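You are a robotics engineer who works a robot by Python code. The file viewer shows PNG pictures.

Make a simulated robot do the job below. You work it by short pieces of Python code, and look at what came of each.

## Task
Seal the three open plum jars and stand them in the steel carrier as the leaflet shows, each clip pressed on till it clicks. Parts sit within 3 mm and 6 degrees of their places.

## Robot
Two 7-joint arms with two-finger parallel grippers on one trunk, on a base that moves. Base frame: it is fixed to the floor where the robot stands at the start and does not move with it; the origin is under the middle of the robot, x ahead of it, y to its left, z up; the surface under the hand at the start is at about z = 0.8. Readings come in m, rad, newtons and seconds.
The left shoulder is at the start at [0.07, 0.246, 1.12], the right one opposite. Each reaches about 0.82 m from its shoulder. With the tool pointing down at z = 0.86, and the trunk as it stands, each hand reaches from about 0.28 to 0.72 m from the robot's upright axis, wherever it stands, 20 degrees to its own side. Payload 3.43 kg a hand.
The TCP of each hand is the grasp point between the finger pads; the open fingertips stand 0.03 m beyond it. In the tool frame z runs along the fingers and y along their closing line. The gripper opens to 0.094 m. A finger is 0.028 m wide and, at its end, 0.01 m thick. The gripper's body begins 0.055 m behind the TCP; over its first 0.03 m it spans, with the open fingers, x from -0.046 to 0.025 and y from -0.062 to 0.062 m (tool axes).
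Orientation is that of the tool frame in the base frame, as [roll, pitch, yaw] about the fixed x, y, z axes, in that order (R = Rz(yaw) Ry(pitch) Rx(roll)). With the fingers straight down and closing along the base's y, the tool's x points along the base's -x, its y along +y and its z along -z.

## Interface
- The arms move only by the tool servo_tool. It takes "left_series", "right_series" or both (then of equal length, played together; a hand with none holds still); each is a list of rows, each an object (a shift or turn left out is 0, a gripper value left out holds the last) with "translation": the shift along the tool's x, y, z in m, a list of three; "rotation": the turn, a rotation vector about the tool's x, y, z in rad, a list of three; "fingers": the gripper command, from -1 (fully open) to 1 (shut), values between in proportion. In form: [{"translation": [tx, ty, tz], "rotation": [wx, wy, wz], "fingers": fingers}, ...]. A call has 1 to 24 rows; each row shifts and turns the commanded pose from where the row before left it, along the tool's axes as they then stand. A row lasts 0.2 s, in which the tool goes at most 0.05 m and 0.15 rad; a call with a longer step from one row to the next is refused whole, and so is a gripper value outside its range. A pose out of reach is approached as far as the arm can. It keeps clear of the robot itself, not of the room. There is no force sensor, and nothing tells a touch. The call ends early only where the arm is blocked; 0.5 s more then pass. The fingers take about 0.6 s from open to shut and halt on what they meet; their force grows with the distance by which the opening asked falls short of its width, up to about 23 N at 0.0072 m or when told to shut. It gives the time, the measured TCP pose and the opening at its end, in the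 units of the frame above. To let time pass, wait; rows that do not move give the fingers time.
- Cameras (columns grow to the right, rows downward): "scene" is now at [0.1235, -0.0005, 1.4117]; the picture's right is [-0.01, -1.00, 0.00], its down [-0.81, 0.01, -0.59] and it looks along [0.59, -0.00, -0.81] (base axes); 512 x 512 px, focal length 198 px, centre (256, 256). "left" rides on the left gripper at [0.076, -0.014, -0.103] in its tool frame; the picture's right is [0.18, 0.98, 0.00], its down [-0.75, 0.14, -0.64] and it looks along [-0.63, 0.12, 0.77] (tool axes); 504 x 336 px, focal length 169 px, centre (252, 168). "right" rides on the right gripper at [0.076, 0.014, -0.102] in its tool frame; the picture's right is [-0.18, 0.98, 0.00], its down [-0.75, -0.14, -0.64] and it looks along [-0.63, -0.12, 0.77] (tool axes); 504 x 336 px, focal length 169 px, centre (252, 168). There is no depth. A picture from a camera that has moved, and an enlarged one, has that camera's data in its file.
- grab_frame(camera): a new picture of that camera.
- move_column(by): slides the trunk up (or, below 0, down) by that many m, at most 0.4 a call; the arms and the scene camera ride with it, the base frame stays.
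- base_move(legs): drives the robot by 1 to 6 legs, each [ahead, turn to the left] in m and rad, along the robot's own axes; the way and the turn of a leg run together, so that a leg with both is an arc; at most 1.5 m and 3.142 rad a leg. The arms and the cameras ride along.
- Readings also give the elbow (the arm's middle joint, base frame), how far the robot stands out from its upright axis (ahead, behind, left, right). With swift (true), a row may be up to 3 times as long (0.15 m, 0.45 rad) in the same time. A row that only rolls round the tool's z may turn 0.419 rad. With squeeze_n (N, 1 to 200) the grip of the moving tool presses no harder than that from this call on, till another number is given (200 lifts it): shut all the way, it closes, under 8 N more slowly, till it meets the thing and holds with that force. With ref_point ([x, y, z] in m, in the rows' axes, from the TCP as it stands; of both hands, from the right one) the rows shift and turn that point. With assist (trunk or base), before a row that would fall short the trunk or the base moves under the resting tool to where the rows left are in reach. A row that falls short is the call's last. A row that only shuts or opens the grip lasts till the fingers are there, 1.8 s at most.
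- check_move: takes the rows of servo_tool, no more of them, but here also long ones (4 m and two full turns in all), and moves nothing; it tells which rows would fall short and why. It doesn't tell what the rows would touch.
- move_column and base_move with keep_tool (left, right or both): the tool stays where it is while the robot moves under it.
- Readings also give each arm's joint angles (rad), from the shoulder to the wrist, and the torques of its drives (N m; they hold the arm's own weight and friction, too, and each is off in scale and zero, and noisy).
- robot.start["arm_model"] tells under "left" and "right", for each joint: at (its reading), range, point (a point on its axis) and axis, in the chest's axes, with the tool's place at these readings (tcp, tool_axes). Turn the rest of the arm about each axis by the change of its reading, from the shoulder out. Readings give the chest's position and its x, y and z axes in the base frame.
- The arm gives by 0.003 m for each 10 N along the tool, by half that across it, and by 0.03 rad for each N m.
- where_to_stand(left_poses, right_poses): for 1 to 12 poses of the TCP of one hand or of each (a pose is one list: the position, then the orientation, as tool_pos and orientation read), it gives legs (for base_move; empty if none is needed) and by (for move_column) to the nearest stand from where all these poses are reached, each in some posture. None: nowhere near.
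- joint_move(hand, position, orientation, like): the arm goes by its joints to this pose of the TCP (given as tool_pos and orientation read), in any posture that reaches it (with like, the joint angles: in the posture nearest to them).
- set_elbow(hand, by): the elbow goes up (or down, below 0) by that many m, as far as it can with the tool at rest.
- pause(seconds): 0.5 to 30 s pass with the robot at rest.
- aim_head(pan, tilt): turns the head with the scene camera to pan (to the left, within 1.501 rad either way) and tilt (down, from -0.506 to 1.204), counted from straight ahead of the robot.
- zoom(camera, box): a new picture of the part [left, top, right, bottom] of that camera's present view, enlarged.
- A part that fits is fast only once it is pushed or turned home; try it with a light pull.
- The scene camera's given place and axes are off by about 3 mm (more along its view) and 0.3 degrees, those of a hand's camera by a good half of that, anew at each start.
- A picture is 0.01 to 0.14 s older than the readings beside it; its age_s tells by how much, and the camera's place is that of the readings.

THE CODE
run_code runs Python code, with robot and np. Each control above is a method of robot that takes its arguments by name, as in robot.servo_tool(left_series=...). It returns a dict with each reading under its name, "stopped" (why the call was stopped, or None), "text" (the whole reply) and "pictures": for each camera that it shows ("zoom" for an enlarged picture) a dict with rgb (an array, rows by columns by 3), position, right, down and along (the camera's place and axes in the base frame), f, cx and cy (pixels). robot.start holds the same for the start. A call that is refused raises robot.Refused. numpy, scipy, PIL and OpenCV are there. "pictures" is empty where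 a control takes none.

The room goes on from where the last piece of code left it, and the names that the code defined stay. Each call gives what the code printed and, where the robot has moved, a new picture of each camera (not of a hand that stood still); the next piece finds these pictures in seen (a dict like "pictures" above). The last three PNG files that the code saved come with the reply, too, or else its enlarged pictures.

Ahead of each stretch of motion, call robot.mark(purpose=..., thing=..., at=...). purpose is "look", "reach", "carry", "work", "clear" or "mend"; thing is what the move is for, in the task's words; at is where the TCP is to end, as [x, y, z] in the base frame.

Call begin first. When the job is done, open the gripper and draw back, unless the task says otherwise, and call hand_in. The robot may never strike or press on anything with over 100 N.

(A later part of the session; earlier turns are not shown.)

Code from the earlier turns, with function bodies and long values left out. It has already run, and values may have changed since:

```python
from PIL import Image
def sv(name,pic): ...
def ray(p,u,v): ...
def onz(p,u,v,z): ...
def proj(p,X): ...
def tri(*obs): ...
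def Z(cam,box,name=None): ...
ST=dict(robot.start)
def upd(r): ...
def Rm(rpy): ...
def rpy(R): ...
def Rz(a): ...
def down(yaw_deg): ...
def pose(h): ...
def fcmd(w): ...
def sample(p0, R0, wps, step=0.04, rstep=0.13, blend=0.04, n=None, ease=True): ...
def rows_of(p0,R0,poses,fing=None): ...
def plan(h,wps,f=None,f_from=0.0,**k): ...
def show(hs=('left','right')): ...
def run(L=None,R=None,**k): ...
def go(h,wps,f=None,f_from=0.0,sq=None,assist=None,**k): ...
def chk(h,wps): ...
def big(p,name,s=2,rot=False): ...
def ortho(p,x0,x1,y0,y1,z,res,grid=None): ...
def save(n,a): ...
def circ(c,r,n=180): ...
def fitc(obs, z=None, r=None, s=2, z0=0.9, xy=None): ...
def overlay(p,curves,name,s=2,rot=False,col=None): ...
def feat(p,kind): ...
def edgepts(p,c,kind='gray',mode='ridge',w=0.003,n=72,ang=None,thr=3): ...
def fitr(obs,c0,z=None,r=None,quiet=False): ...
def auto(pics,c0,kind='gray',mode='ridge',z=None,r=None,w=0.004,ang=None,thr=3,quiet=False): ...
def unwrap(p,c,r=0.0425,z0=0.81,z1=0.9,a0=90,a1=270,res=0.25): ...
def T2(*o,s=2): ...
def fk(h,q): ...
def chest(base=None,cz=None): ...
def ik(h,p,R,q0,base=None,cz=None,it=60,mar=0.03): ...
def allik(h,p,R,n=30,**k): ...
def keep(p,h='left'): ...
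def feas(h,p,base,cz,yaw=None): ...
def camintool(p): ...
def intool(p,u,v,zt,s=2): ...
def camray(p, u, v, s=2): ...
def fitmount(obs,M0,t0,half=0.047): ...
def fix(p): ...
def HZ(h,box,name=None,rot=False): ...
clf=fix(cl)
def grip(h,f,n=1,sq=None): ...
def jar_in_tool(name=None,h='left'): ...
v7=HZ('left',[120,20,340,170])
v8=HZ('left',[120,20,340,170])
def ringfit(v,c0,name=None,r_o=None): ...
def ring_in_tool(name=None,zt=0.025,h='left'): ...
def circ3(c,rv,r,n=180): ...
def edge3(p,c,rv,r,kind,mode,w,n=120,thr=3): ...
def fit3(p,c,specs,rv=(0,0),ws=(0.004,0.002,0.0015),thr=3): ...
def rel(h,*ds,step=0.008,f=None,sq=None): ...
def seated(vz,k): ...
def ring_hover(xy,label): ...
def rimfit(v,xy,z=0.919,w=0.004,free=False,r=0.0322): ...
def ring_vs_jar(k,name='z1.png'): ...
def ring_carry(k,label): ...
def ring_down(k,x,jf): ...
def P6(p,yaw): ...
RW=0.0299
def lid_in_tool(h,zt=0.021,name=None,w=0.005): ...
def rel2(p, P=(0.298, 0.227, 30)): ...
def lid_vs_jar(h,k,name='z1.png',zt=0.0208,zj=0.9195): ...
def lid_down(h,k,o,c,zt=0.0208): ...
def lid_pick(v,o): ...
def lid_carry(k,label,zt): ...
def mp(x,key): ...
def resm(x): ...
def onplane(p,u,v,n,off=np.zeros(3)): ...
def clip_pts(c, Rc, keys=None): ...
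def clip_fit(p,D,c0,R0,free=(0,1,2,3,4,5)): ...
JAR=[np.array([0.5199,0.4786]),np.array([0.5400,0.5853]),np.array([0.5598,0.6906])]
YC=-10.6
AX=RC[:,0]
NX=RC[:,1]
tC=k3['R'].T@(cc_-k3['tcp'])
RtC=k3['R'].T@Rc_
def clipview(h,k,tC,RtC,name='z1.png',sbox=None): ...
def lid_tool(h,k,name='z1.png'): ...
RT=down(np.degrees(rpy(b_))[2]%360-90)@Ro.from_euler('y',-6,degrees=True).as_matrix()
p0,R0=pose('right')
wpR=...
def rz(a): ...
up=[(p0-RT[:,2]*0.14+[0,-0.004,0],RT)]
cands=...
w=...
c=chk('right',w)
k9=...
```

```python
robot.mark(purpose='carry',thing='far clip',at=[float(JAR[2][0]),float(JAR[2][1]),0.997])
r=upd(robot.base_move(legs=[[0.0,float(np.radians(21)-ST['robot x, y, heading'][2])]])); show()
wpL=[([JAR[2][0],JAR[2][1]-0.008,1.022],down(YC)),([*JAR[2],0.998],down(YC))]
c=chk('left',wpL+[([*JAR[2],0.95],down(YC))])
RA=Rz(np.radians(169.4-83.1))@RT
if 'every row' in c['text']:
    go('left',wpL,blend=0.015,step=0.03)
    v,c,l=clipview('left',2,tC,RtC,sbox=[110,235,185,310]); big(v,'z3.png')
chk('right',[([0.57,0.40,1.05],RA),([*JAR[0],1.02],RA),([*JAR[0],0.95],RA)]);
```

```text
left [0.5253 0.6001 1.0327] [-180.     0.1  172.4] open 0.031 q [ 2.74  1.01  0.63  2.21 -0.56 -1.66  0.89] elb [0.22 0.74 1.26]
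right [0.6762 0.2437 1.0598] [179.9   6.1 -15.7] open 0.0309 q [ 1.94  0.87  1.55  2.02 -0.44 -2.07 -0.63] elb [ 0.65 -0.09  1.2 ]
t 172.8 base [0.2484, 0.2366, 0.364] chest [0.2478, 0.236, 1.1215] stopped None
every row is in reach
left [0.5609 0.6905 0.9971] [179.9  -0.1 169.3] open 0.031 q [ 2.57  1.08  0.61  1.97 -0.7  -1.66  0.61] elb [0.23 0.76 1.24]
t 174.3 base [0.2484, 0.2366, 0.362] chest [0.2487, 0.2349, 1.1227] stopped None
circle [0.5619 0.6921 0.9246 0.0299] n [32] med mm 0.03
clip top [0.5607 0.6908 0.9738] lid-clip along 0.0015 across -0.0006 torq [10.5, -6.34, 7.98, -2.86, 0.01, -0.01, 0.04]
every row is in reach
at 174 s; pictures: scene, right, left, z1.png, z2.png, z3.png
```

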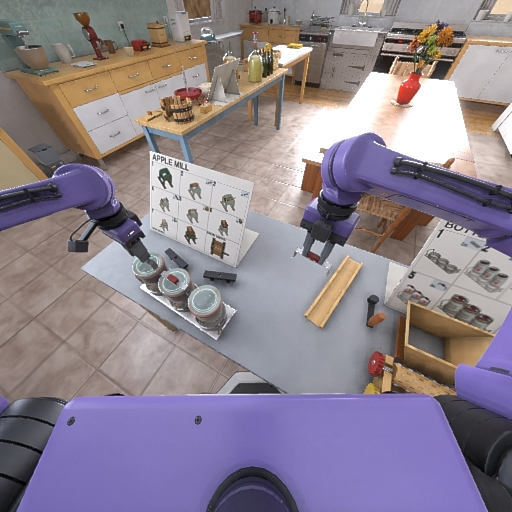

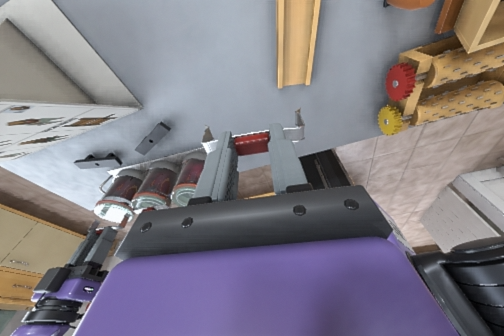

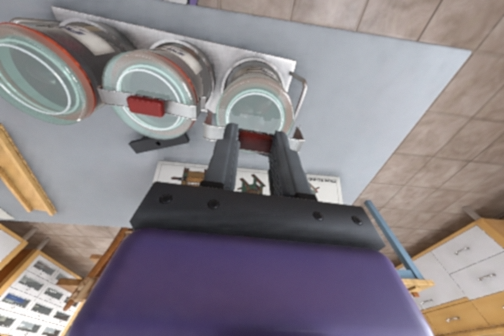

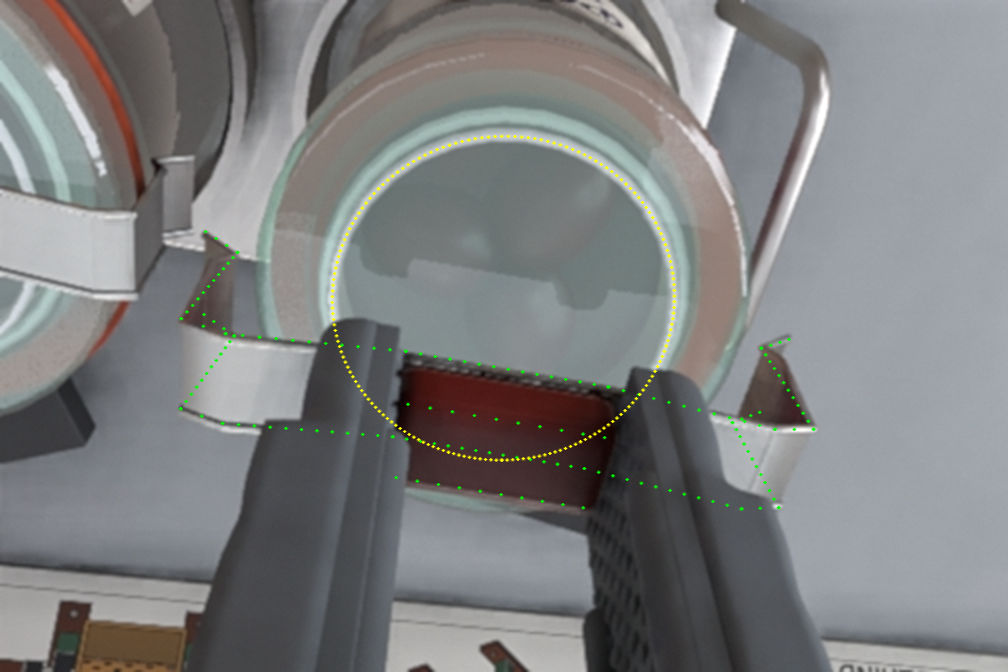

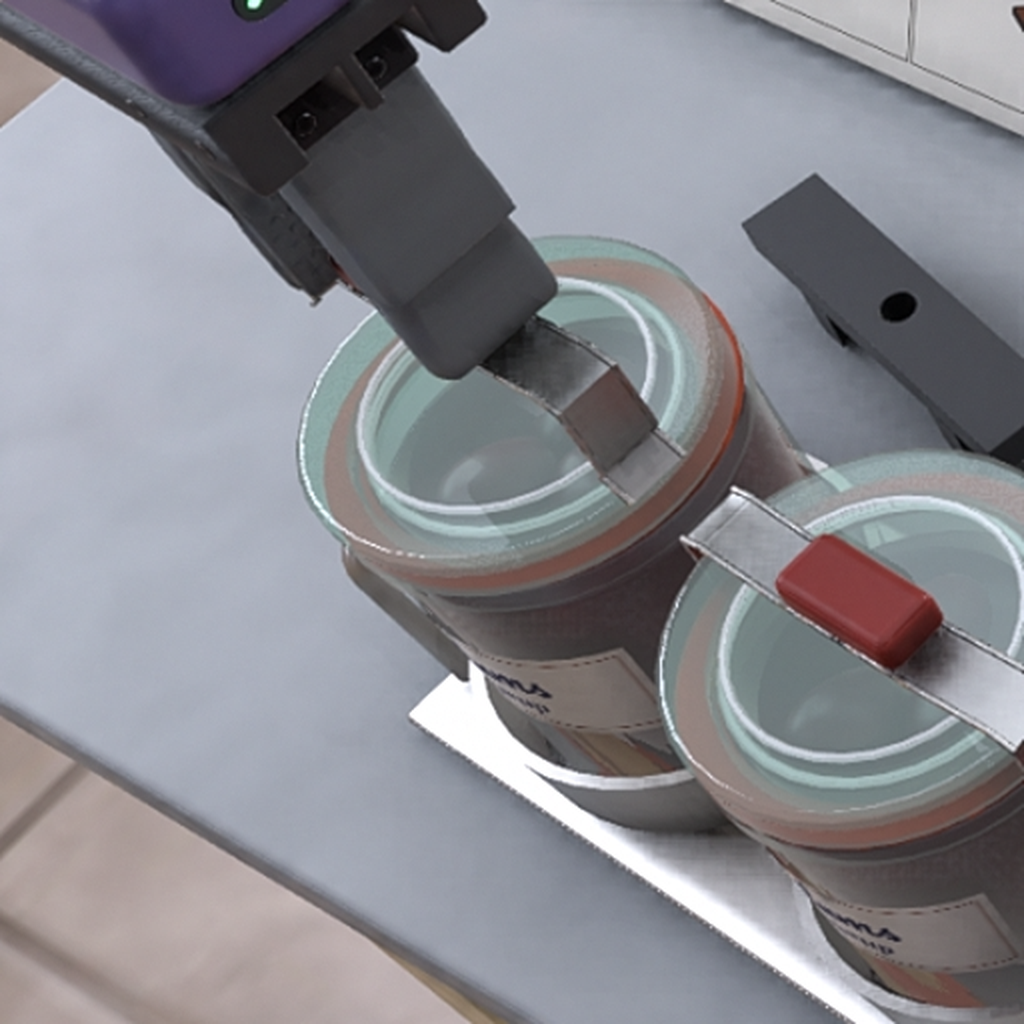

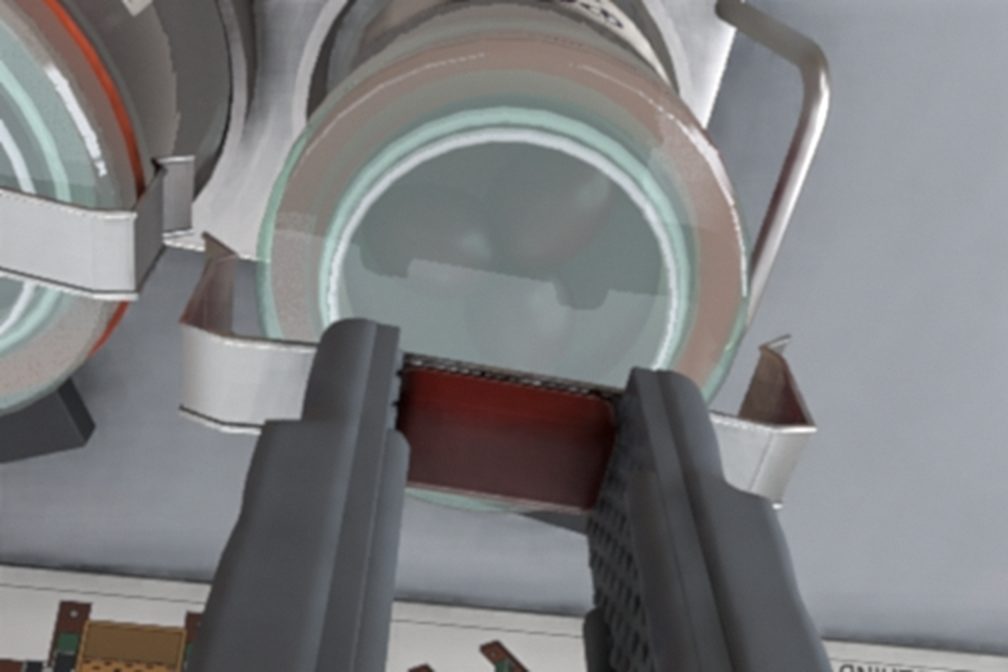

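```python
robot.mark(purpose='work',thing='clip on the far jar',at=[float(JAR[2][0]),float(JAR[2][1]),0.962])
d=AX*0.0012-NX*0.001
rel('left',[d[0],d[1],-0.003],[0,0,-0.015],step=0.004)
v,c,l=clipview('left',2,tC,RtC)
e=l[:3]-c; e[2]=0
if np.linalg.norm(e)<0.002:
    dz=c[2]-0.9380+0.0065
    rel('left',[e[0]*0.6,e[1]*0.6,-0.008],[0,0,-(dz-0.008)],step=0.004); print('asked',dz)
    v,c,l=clipview('left',2,tC,RtC,sbox=[110,235,185,310]); vpre,_=lid_tool('left',2,None)
```

```text
left [0.5627 0.6921 0.9796] [179.9  -0.1 169.3] open 0.031 q [ 2.53  1.07  0.6   1.98 -0.74 -1.61  0.59] elb [0.24 0.76 1.23]
t 176.1 base [0.2484, 0.2366, 0.362] chest [0.2487, 0.2351, 1.1227] stopped None
circle [0.5616 0.692  0.9244 0.0299] n [32] med mm 0.03
clip top [0.5627 0.6916 0.9562] lid-clip along 0.0001 across 0.0015 torq [10.63, -6.25, 7.9, -2.81, -0.07, 0.05, 0.06]
left [0.5609 0.6934 0.9621] [179.7   0.2 169.4] open 0.031 q [ 2.5   1.08  0.58  1.98 -0.8  -1.56  0.57] elb [0.24 0.76 1.23]
t 178.0 base [0.2485, 0.2366, 0.364] chest [0.2473, 0.234, 1.1232] stopped None
asked 0.02465100069463027
circle [0.5603 0.6931 0.9245 0.0299] n [32] med mm 0.04
clip top [0.561  0.693  0.9385] lid-clip along -0.0002 across 0.0011 torq [4.52, -5.31, 3.07, 0.35, 0.61, 0.38, 0.16]
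circle [0.56   0.6931 0.9253 0.0299] n [41] med mm 0.05
lid in tool [ 0.0009 -0.0004  0.0364]
at 178 s; pictures: scene, left, z1.png, z2.png
```

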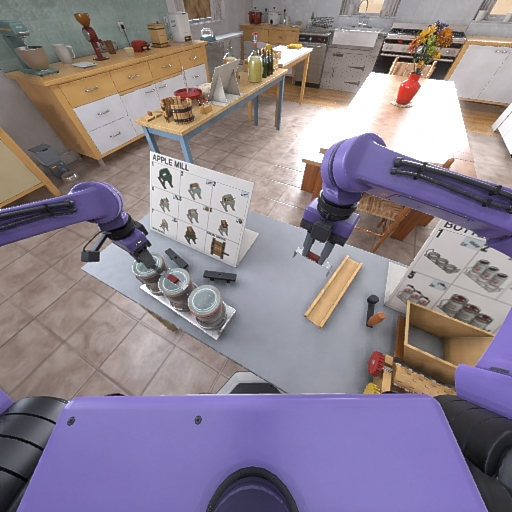

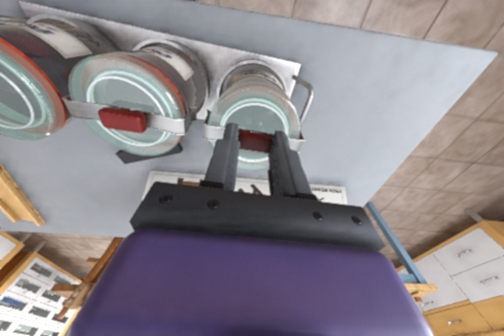

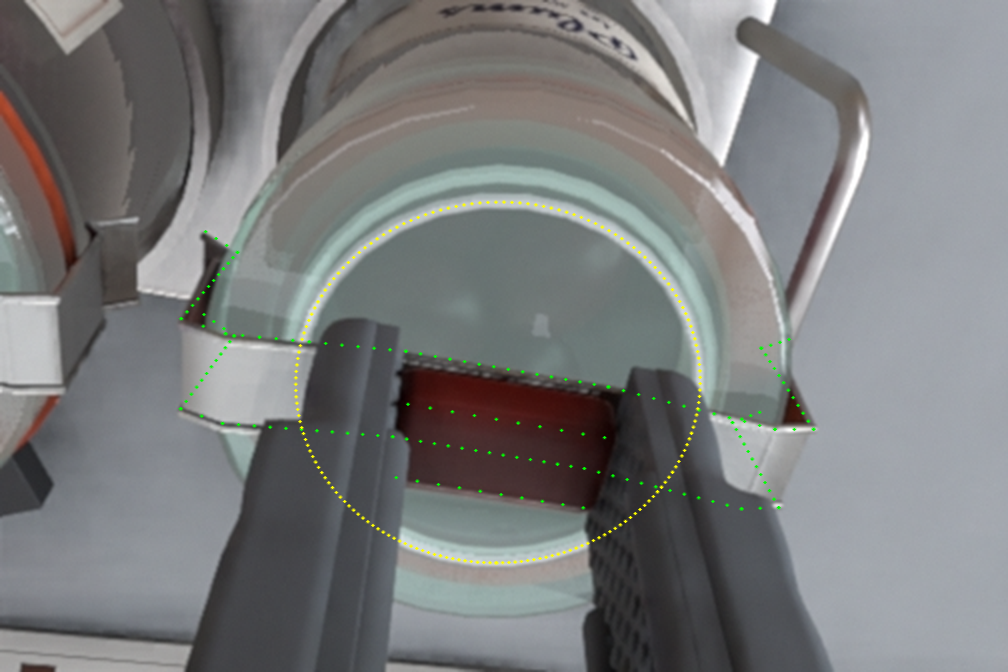

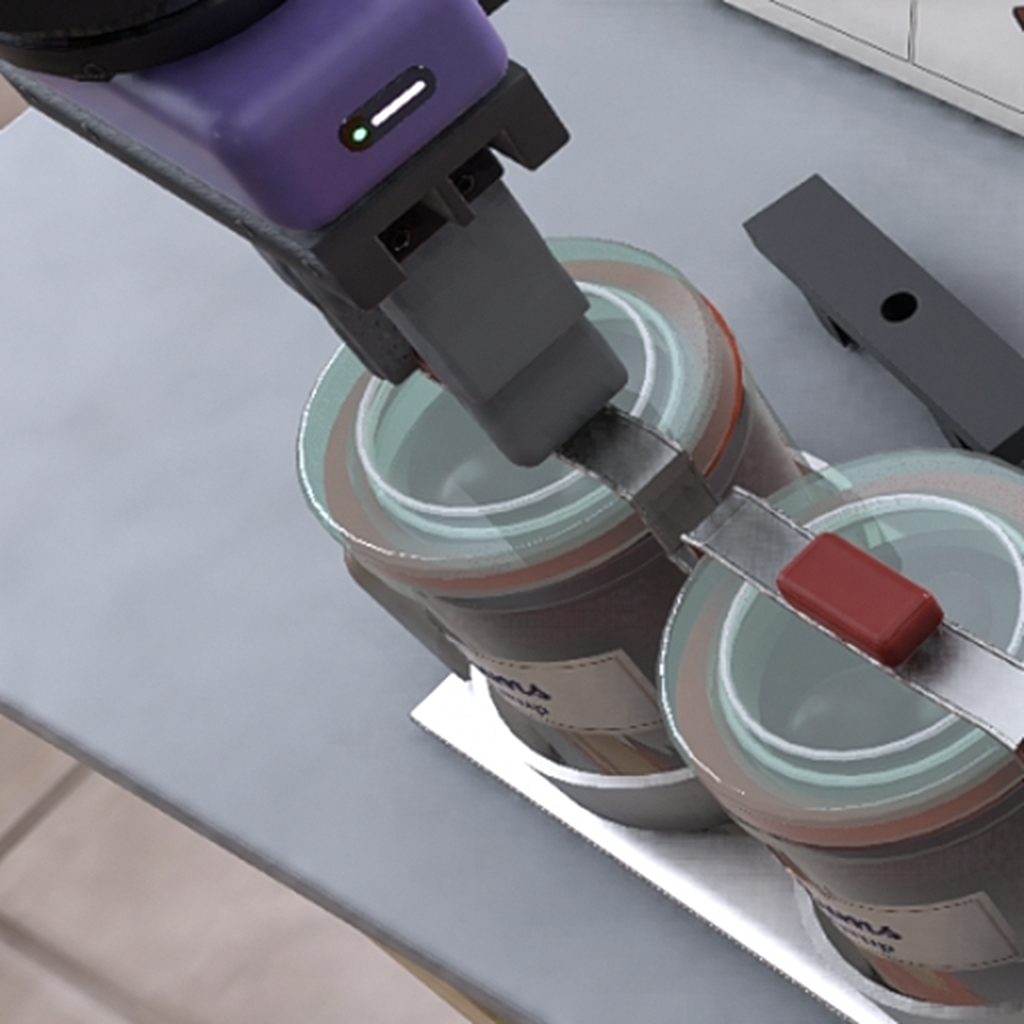

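```python
upd(robot.servo_tool(left_series=[{'translation':[0,0,-0.0045]}]*3)); show(['left']); print(ST['left_joint torques'])
vpost,_=lid_tool('left',2,None)
save('z1.png',np.array(Image.fromarray(np.vstack([vpre['rgb'],vpost['rgb']]).astype('uint8')).resize((756,1008),Image.LANCZOS)))
```

```text
left [0.5609 0.692  0.9638] [-180.    -0.2  169.4] open 0.031 q [ 2.51  1.08  0.58  1.99 -0.78 -1.57  0.58] elb [0.24 0.76 1.23]
t 179.1 base [0.2484, 0.2366, 0.362] chest [0.2486, 0.2358, 1.1226] stopped None
[14.6, -6.48, 10.64, -3.11, -0.05, 0.06, 0.1]
circle [0.5603 0.6916 0.9269 0.0299] n [41] med mm 0.04
lid in tool [ 0.0007 -0.0004  0.0368]
at 179 s; pictures: scene, z1.png
```

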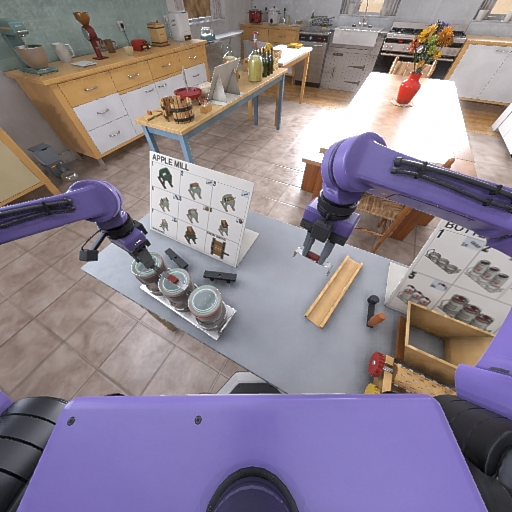

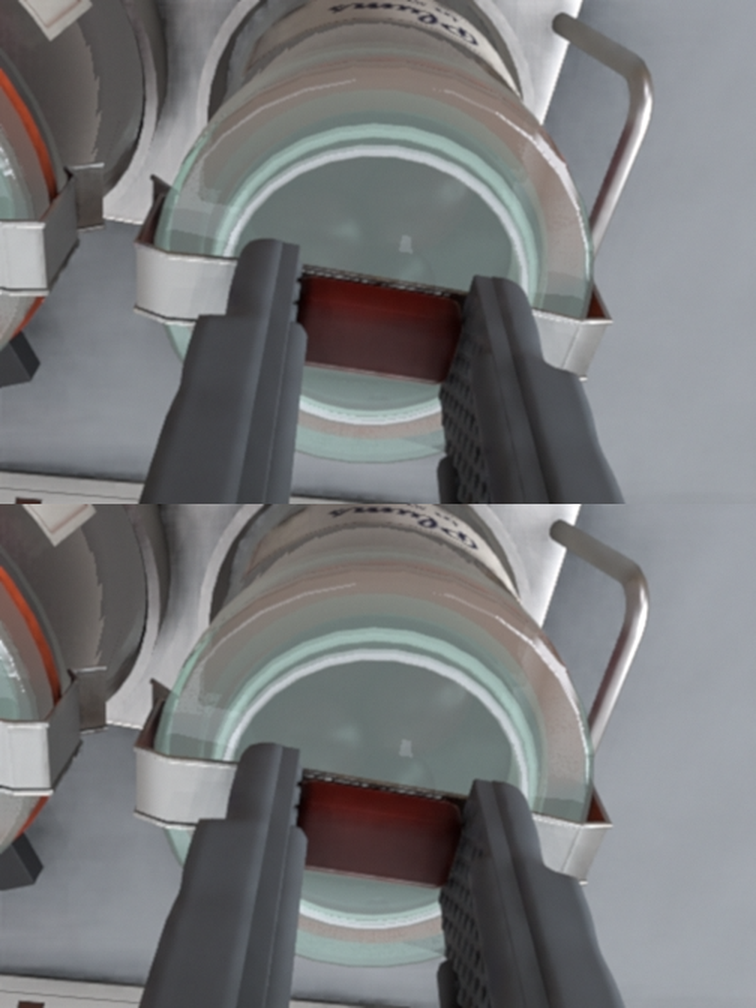

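```python
upd(robot.servo_tool(left_series=[{'translation':[0,0,0.0033]}]*2)); show(['left'])
p0,R0=pose('left')
wpL=[([p0[0],p0[1],1.03],R0),([0.53,0.80,1.06],R0)]
c=chk('left',wpL)
robot.mark(purpose='clear',thing='clip on the far jar',at=[0.53,0.80,1.06])
grip('left',fcmd(0.046))
go('left',wpL,step=0.03,blend=0.02,f=-1.0,f_from=0.8)
D={('ft',-1,1):(184,314),('kn',-1,1):(217,327),('sh',-1,1):(167,426),('sh',-1,-1):(204,497),('bd',-1,1):(212,425),('sh',1,1):(819,317),('sh',1,-1):(816,402),('ft',1,1):(793,205),('kn',1,1):(756,232),('bd',1,1):(774,333)}
c9,R9=clip_fit(k9,D,k9['tcp']+k9['R']@[-0.003,0,0.024],Rz(np.radians(173+50)))
tR=k9['R'].T@(c9-k9['tcp']); RtR=k9['R'].T@R9; print(tR,np.degrees(rpy(RtR)))
RA=Rz(np.radians(259.4))@RtR.T; print(np.degrees(rpy(RA)))
TA=np.array([*JAR[0],0.975])-RA@tR; print(TA)
wpR=[([0.56,0.42,1.04],RA),(TA+[0.002,-0.005,0.02],RA),(TA,RA)]
c=chk('right',wpR+[(TA-[0,0,0.05],RA)])
if 'every row' in c['text']:
    robot.mark(purpose='carry',thing='clip from beside the apple mill',at=[float(x) for x in TA])
    go('right',wpR,step=0.035,blend=0.02)
    v,c,l=clipview('right',0,tR,RtR,sbox=[165,260,245,340])
```

```text
left [0.5611 0.6918 0.9609] [179.7   0.1 169.3] open 0.031 q [ 2.5   1.07  0.58  1.99 -0.8  -1.56  0.58] elb [0.24 0.76 1.23]
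t 179.9 base [0.2484, 0.2366, 0.364] chest [0.2482, 0.2354, 1.1228] stopped None
every row is in reach
opening 0.0461
left [0.528  0.8025 1.0587] [-180.     0.2  169.4] open 0.0943 q [ 2.73  1.23  0.57  1.73 -0.56 -2.02  0.46] elb [0.2  0.76 1.21]
t 182.7 base [0.2484, 0.2366, 0.362] chest [0.2474, 0.2361, 1.1196] stopped None
clip top [0.6155 0.023  1.0353] rpy [  -0.2    0.5 -137.7] rms 0.16
[-0.0025  0.0004  0.0231] [-174.0585   -0.3879   90.3474]
[179.6483   5.9437 -10.2508]
[0.5248 0.4783 0.9978]
every row is in reach
right [0.5237 0.4791 0.9984] [179.7   6.2 -10.4] open 0.0309 q [ 1.84 -0.    1.53  1.63 -0.66 -1.76 -0.44] elb [0.65 0.16 1.2 ]
t 185.1 base [0.2484, 0.2366, 0.362] chest [0.2477, 0.2359, 1.1198] stopped None
circle [0.5186 0.4793 0.925  0.0299] n [32] med mm 0.04
clip top [0.5189 0.4794 0.9757] lid-clip along -0.0002 across 0.0001 torq [17.78, 3.49, 11.77, -2.52, 0.13, 0.31, -0.08]
at 185 s; pictures: scene, right, left, z1.png, z2.png
```

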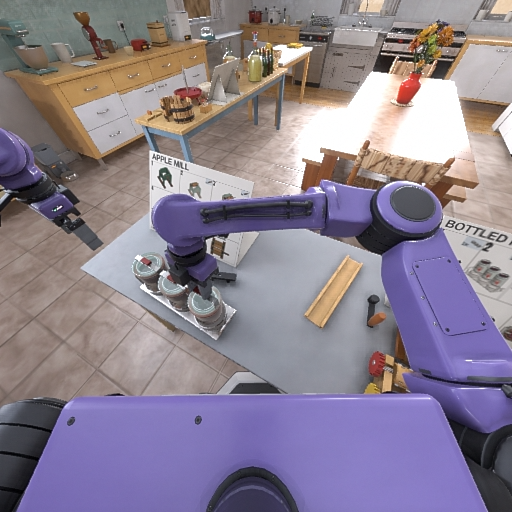

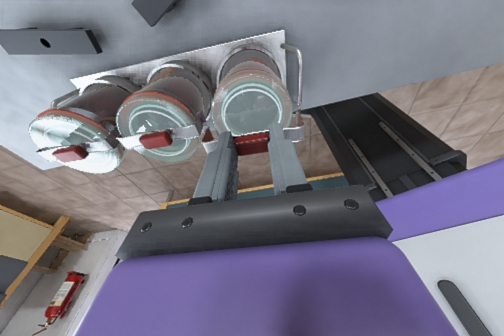

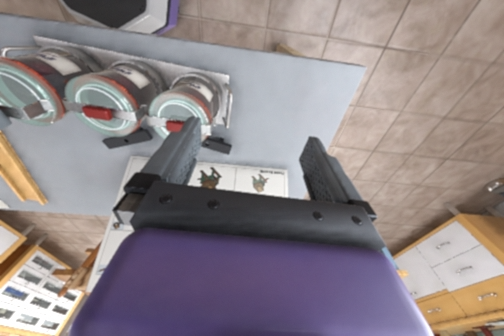

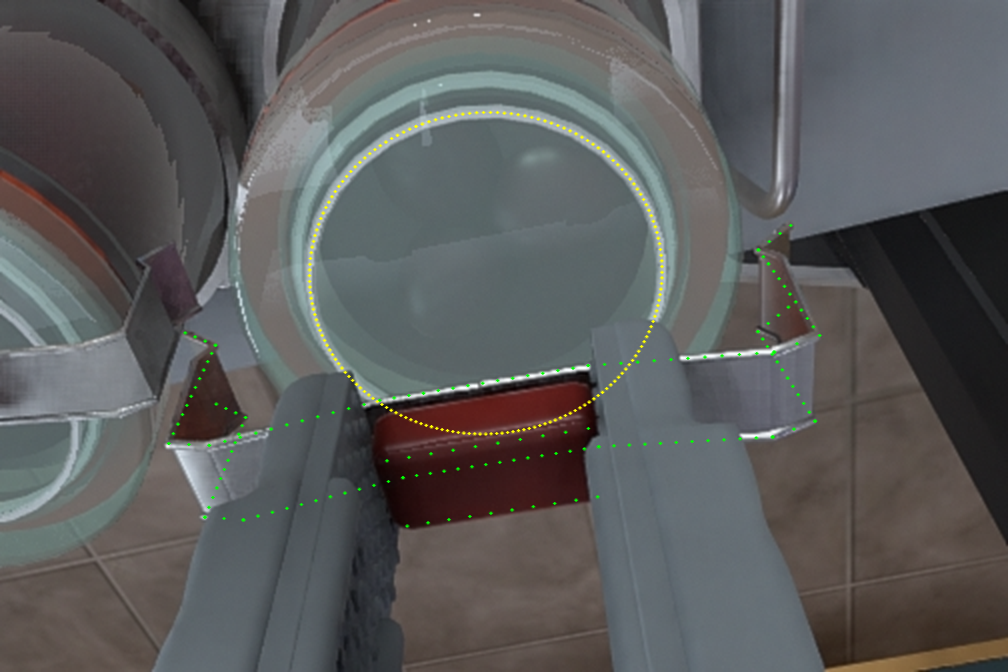

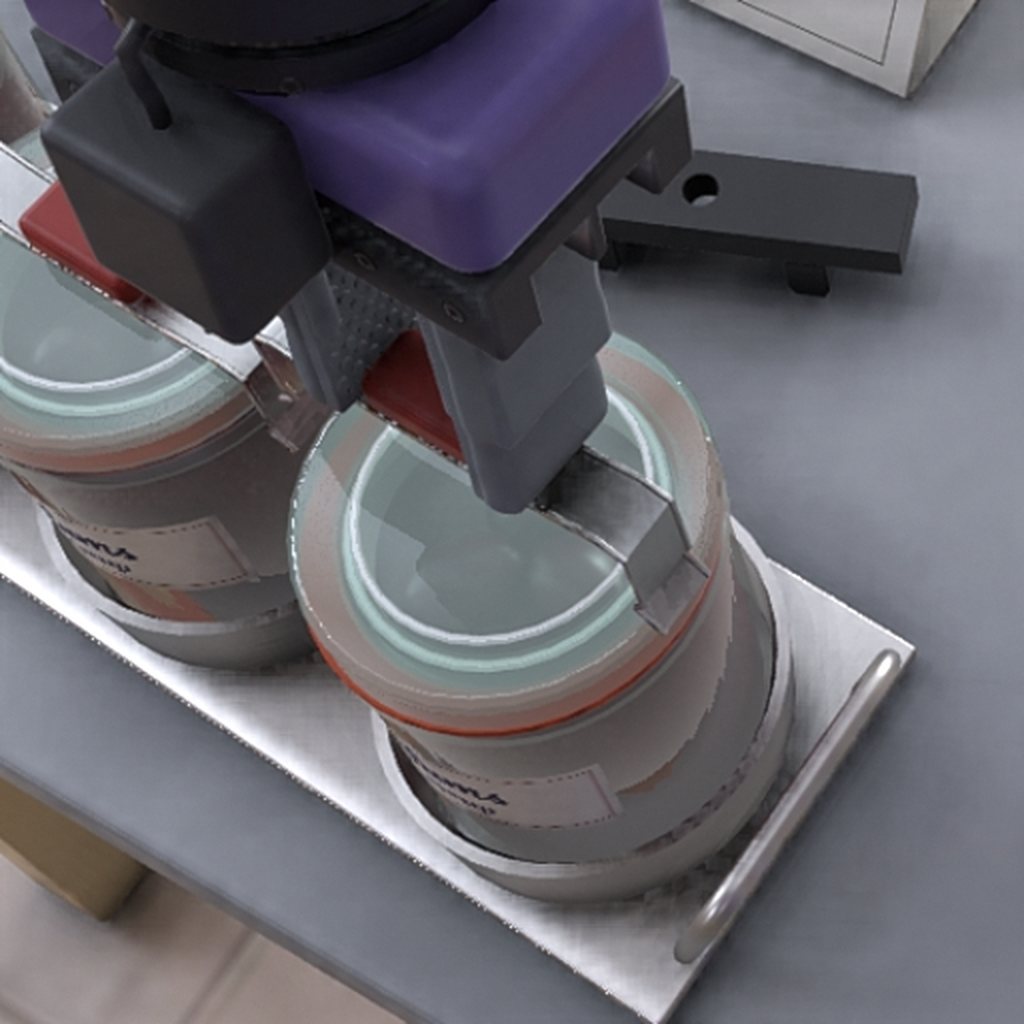

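```python
robot.mark(purpose='work',thing='clip on the near jar',at=[float(TA[0]),float(TA[1]),0.961])
rel('right',[0,0,-0.020],step=0.004)
v,c,l=clipview('right',0,tR,RtR)
e=l[:3]-c; e[2]=0
if np.linalg.norm(e)<0.002:
    dz=c[2]-0.9385+0.0065
    rel('right',[e[0]*0.6,e[1]*0.6,-0.008],[0,0,-(dz-0.008)],step=0.004); print('asked',dz)
    v,c,l=clipview('right',0,tR,RtR,sbox=[165,260,245,340])
def lid_clip(name=None):
    v=HZ('right',[175,72,335,179]); c=v['tcp']+v['R']@tR; near=np.degrees(np.arctan2(*(np.array(v['position'])-v['tcp'])[[1,0]]))%360
    l=auto([v],[c[0],c[1],c[2]-0.0135,RW],r=RW,w=0.003,thr=1.5,ang=[(near-75,near+75),(near+155,near+205)],quiet=True)
    l=auto([v],l,r=RW,w=0.0015,thr=1.5,ang=[(near-78,near+78),(near+155,near+205)]); print('lid - clip top',l[:3]-c); return v
vpre=lid_clip()
```

```text
right [0.5238 0.4783 0.9779] [179.7   6.2 -10.4] open 0.0309 q [ 1.81  0.    1.5   1.64 -0.72 -1.72 -0.46] elb [0.65 0.16 1.18]
t 186.7 base [0.2484, 0.2366, 0.362] chest [0.2475, 0.2361, 1.1198] stopped None
circle [0.5185 0.4792 0.925  0.0299] n [32] med mm 0.05
clip top [0.5193 0.4786 0.9553] lid-clip along 0.0003 across 0.0008 torq [17.81, 3.31, 11.75, -2.23, 0.12, 0.29, -0.13]
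right [0.5243 0.4777 0.9632] [-179.9    5.9  -10.4] open 0.0309 q [ 1.78 -0.    1.49  1.65 -0.76 -1.7  -0.46] elb [0.65 0.16 1.18]
t 188.2 base [0.2484, 0.2366, 0.362] chest [0.2463, 0.2354, 1.1187] stopped None
asked 0.023294137995918555
circle [0.5192 0.4782 0.9258 0.0299] n [31] med mm 0.04
clip top [0.5193 0.4777 0.9405] lid-clip along 0.0004 across 0.0003 torq [12.07, 0.69, 3.55, -0.27, 0.05, 0.27, -0.12]
circle [0.5196 0.478  0.9268 0.0299] n [40] med mm 0.07
lid - clip top [ 0.0002  0.0003 -0.0137]
at 188 s; pictures: scene, right, z1.png, z2.png
```

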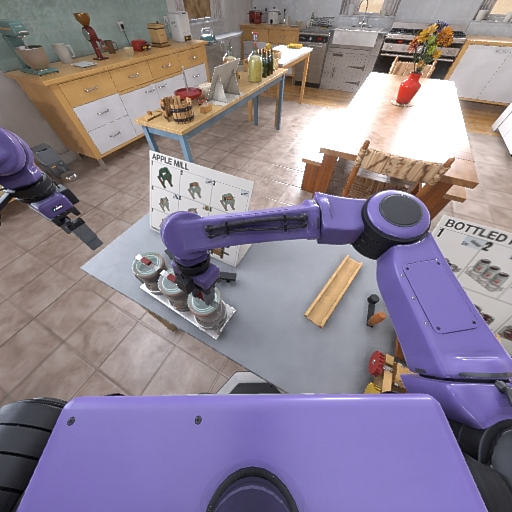

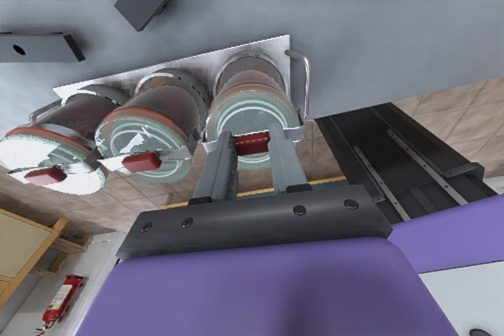

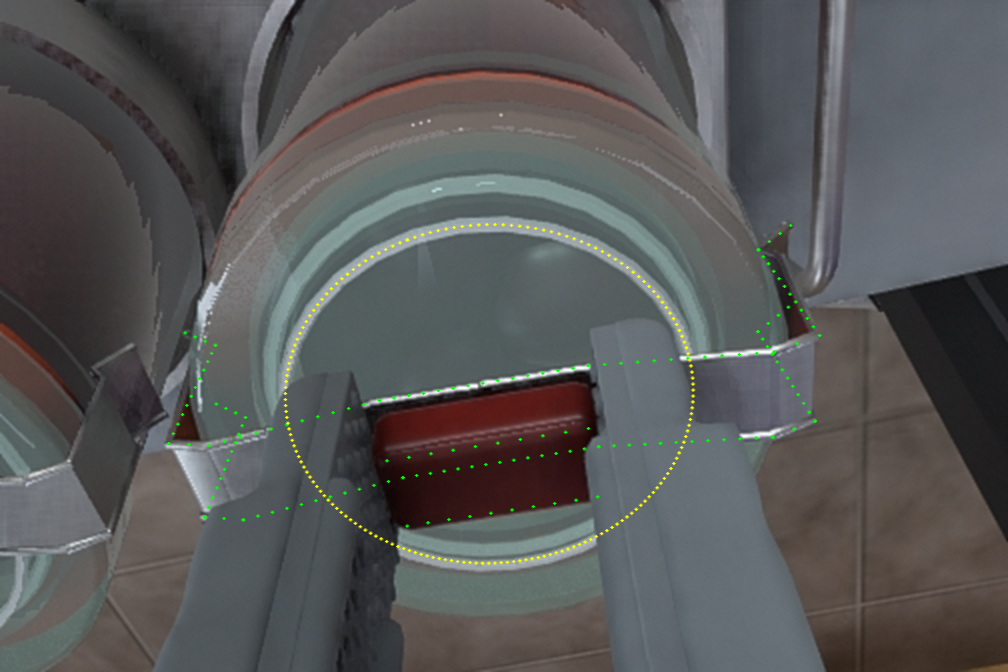

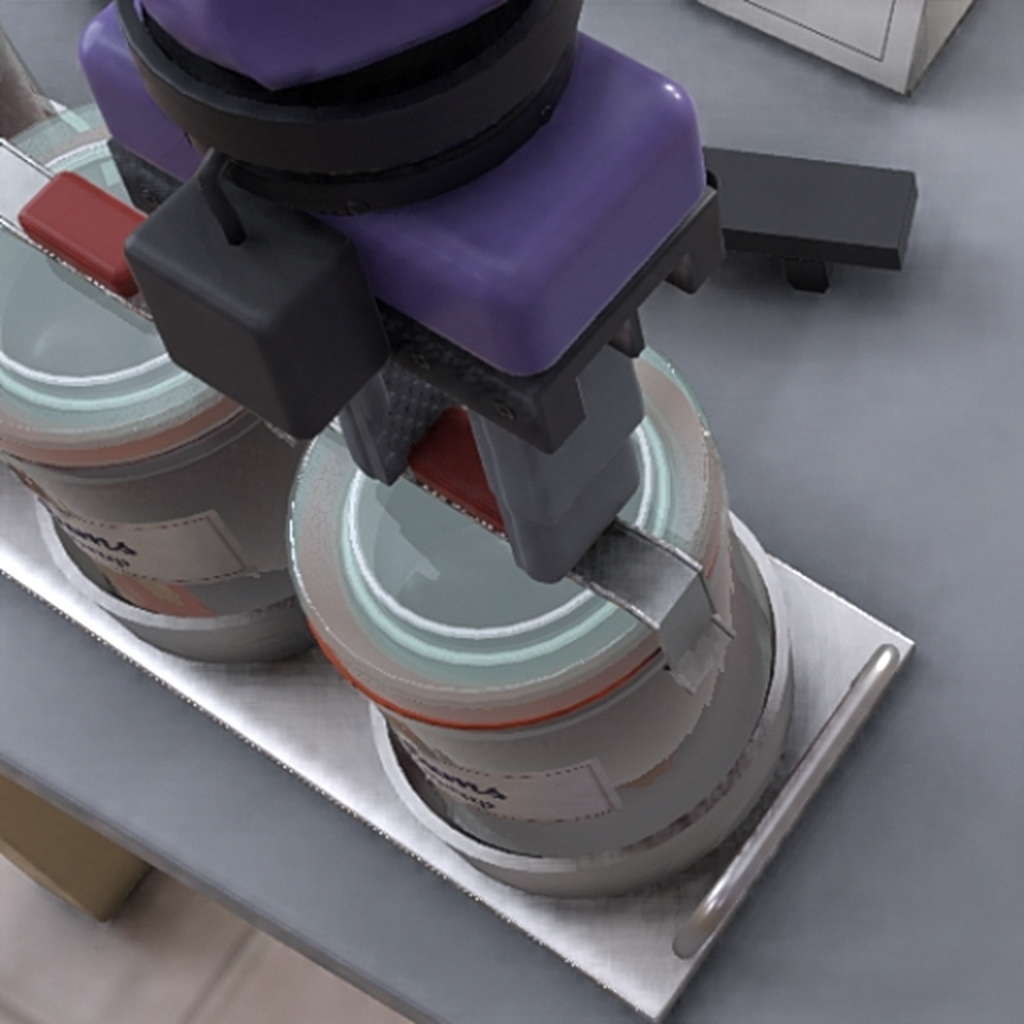

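```python
_,R0=pose('right'); upv=R0.T@np.array([0,0,1.0])
upd(robot.servo_tool(right_series=[{'translation':(upv*0.005).tolist()}]*3)); show(['right']); print(ST['right_joint torques'])
vpost=lid_clip()
save('z1.png',np.array(Image.fromarray(np.vstack([vpre['rgb'],vpost['rgb']]).astype('uint8')).resize((756,1008),Image.LANCZOS)))
```

```text
right [0.5251 0.4783 0.9665] [179.7   6.  -10.4] open 0.0309 q [ 1.8  -0.    1.49  1.64 -0.74 -1.7  -0.46] elb [0.65 0.16 1.18]
t 189.4 base [0.2484, 0.2366, 0.364] chest [0.2478, 0.236, 1.1182] stopped None
[22.16, 3.94, 16.51, -2.95, 0.43, 0.4, -0.07]
circle [0.5207 0.4799 0.93   0.0299] n [40] med mm 0.07
lid - clip top [ 0.0002  0.0002 -0.0137]
at 189 s; pictures: scene, right, z1.png
```

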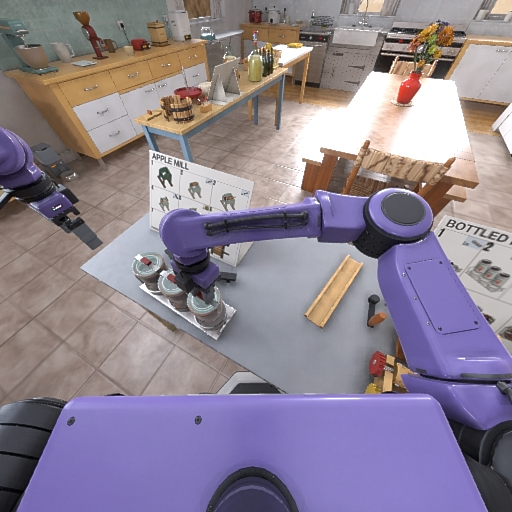

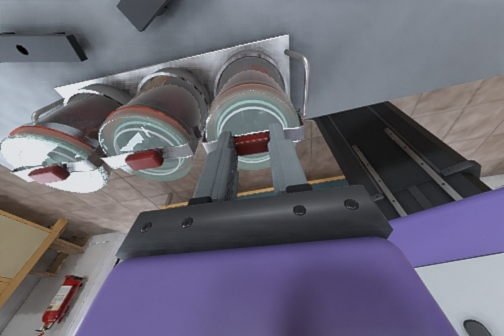

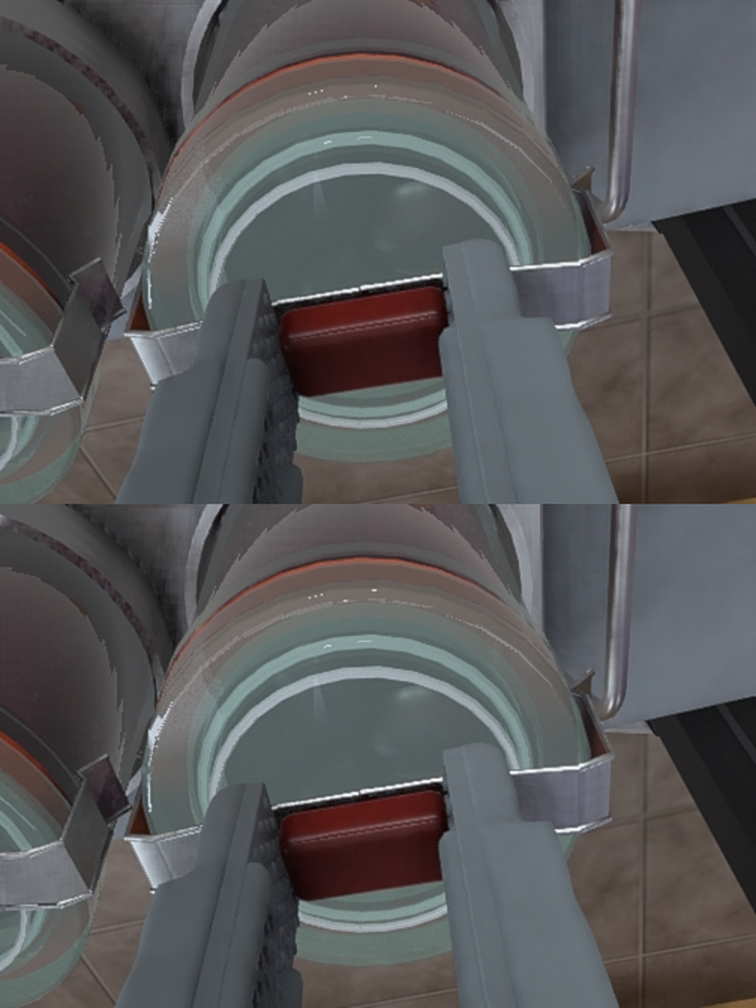

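```python
upd(robot.servo_tool(right_series=[{'translation':(-upv*0.004).tolist()}]*2)); show(['right']); print(ST['right_joint torques'])
vv=lid_clip()
va=HZ('right',[190,25,320,112],'z1.png')
ca=auto([va],[0.5195,0.479,0.832,0.047],z=0.832,r=0.047,ang=[(-70,50)],w=0.003)
vl=HZ('left',[0,20,240,180],'z2.png')
ss=Z('scene',[165,260,245,340]); 
cs_=auto([ss],[0.519,0.484,0.832,0.047],z=0.832,r=0.047,ang=[(170,330)],w=0.004); ls_=auto([ss],[0.518,0.483,0.9255,RW],z=0.9255,r=RW,ang=[(130,240)],w=0.004,thr=1.5)
overlay(ss,[circ(cs_,.047),circ(ls_,RW),circ([cs_[0],cs_[1],0.832],0.042)],'z3.png');
```

```text
right [0.5253 0.4782 0.9624] [179.9   6.1 -10.4] open 0.0309 q [ 1.79 -0.    1.48  1.65 -0.76 -1.69 -0.47] elb [0.66 0.16 1.18]
t 190.1 base [0.2484, 0.2366, 0.362] chest [0.2477, 0.2356, 1.1185] stopped None
[18.62, 2.49, 13.3, -2.78, 0.7, 0.24, -0.15]
circle [0.5212 0.4783 0.926  0.0299] n [40] med mm 0.05
lid - clip top [ 0.0002  0.0002 -0.0136]
circle [0.5182 0.4787 0.832  0.047 ] n [25] med mm 0.17
circle [0.5179 0.4823 0.832  0.047 ] n [26] med mm 0.15
circle [0.5205 0.4821 0.9255 0.0299] n [23] med mm 0.04
at 190 s; pictures: scene, right, z1.png, z2.png, z3.png
```

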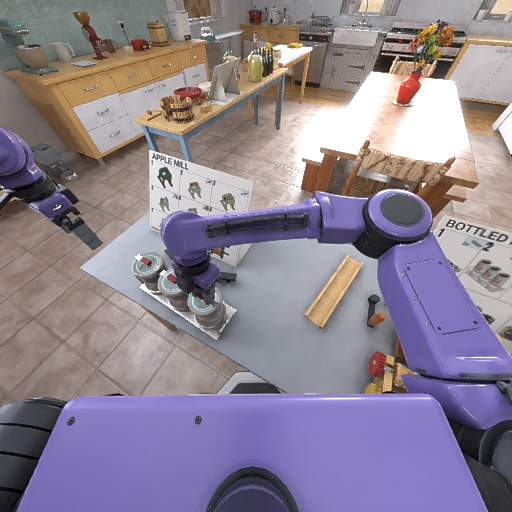

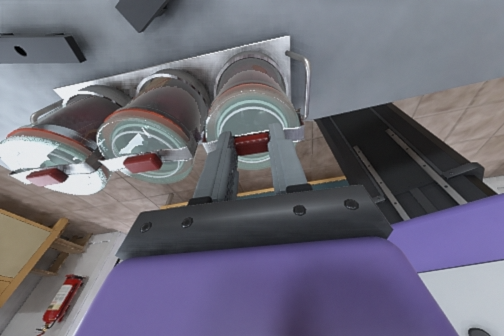

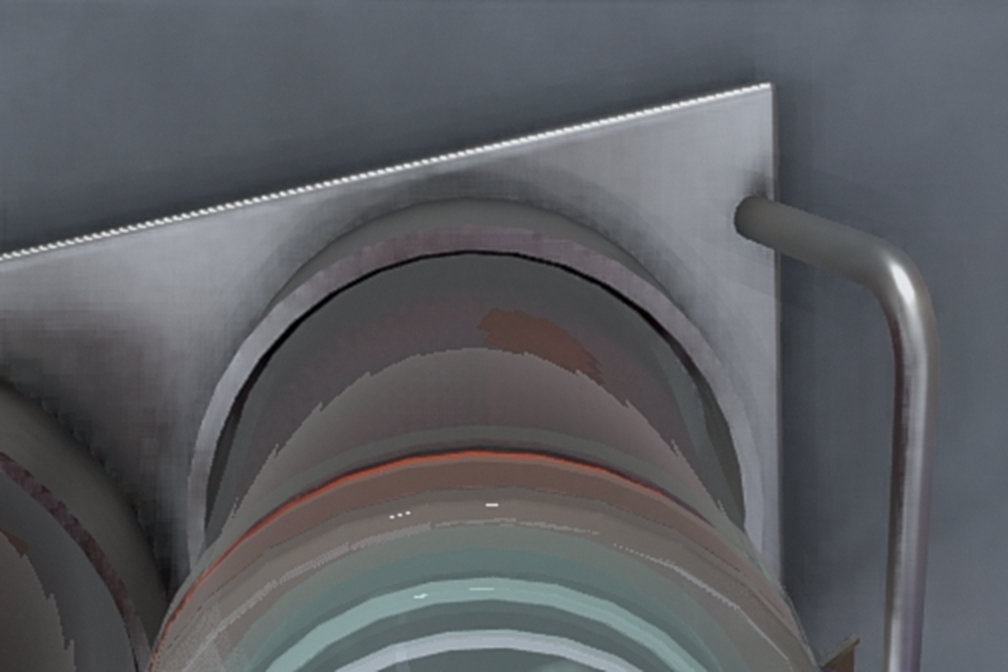

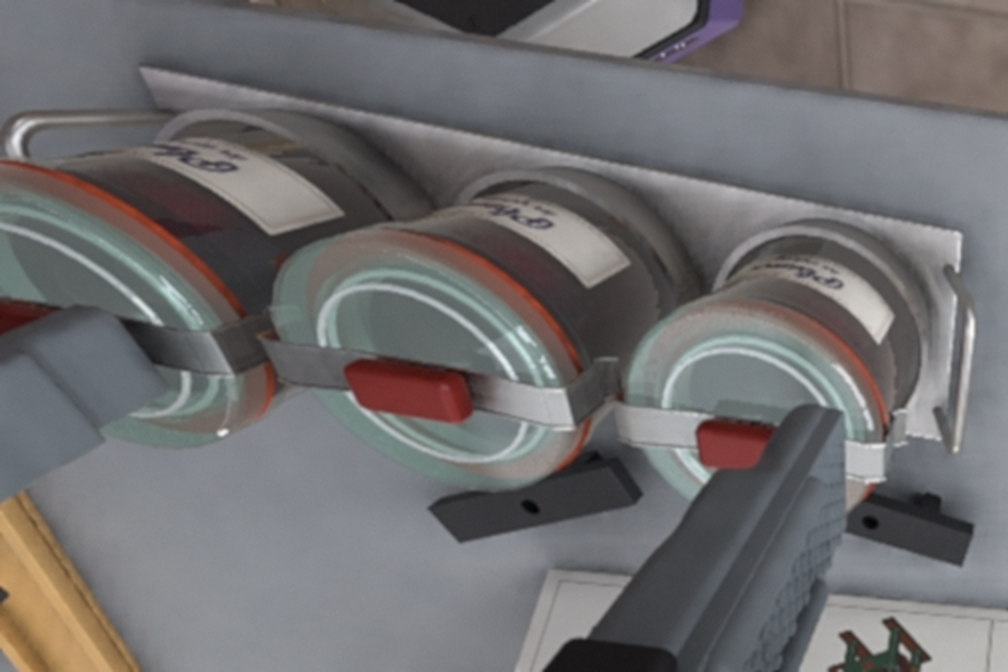

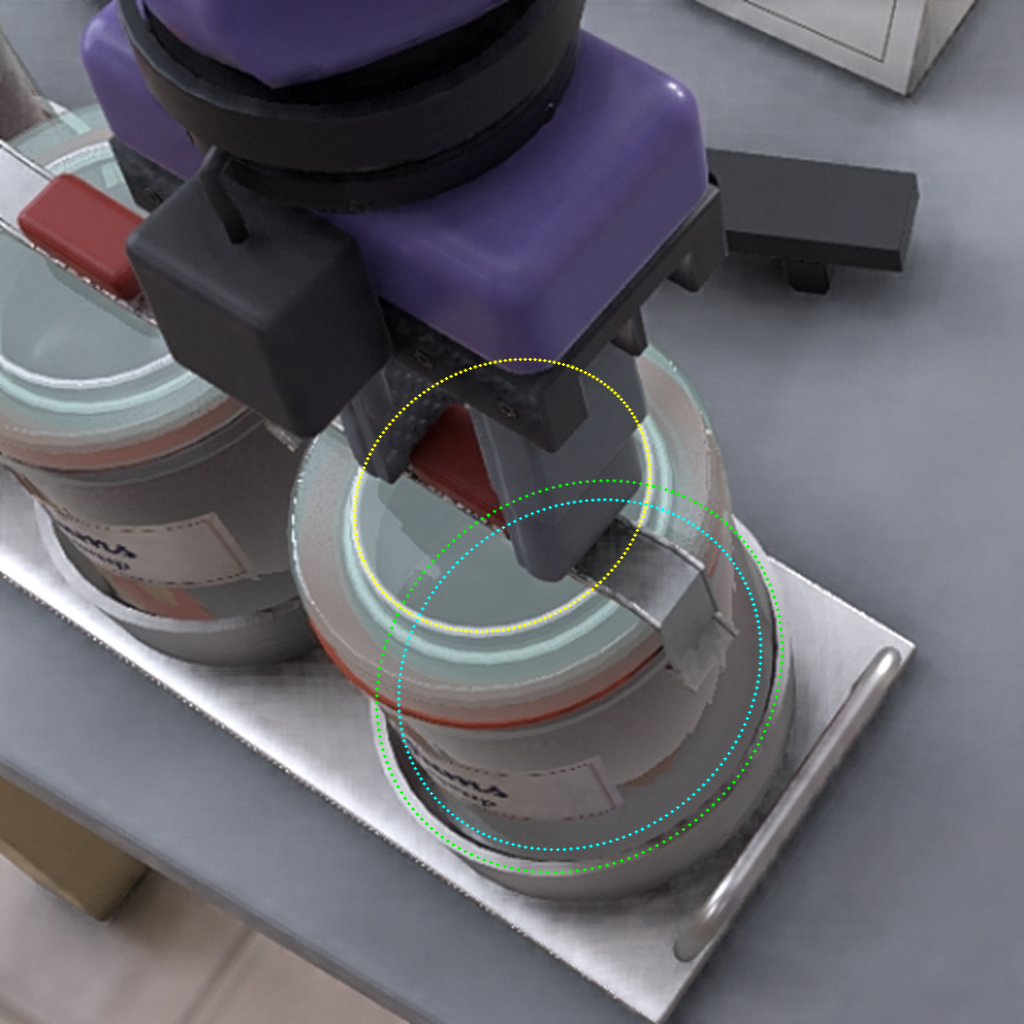

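```python
print('empty cup B, inner edge')
for p_ in (v7,v8): auto([p_],[0.54,0.586,0.832,0.045],'gray','up',z=0.832,w=0.002,ang=[(-60,60),(250,300),(70,110)])
ci=auto([v7,v8,clf],[0.54,0.586,0.832,0.045],'gray','up',w=0.002,ang=[(-60,60),(250,300),(70,110)])
co=auto([v7,v8],[0.54,0.586,0.832,0.049],'gray','down',z=0.832,w=0.002,ang=[(-30,50),(240,330)])
overlay(v7,[circ([0.5402,0.5863,0.832],0.045),circ([0.5402,0.5863,0.832],0.049)],'z3.png')
print('now')
a=auto([va],[0.5195,0.479,0.832,0.045],'gray','up',z=0.832,r=0.045,ang=[(-85,65)],w=0.003); a2=auto([va],a,'gray','up',z=0.832,ang=[(-85,65)],w=0.002)
overlay(va,[circ(a,0.045),circ(a,0.049),circ([0.5212,0.4783,0.832],0.042)],'z1.png')
b=auto([ss],[0.518,0.482,0.832,0.045],'gray','up',z=0.832,r=0.045,ang=[(170,320)],w=0.003)
overlay(ss,[circ(b,0.045),circ(b,0.049)],'z2.png')
print('plate corner right cam',onz(va,772/2,84/2,0.805))
```

```text
empty cup B, inner edge
circle [0.5404 0.5856 0.832  0.0453] n [39] med mm 0.06
circle [0.5397 0.5857 0.832  0.0453] n [31] med mm 0.06
circle [0.54   0.5854 0.8313 0.0455] n [39, 31, 42] med mm 0.31
circle [0.5406 0.5855 0.832  0.0483] n [28, 20] med mm 0.29
now
circle [0.5195 0.4785 0.832  0.045 ] n [31] med mm 0.08
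circle [0.5188 0.4787 0.832  0.0455] n [31] med mm 0.07
circle [0.5183 0.4815 0.832  0.045 ] n [24] med mm 0.15
plate corner right cam [0.5593 0.4142 0.805 ]
at 190 s; pictures: z3.png, z1.png, z2.png
```

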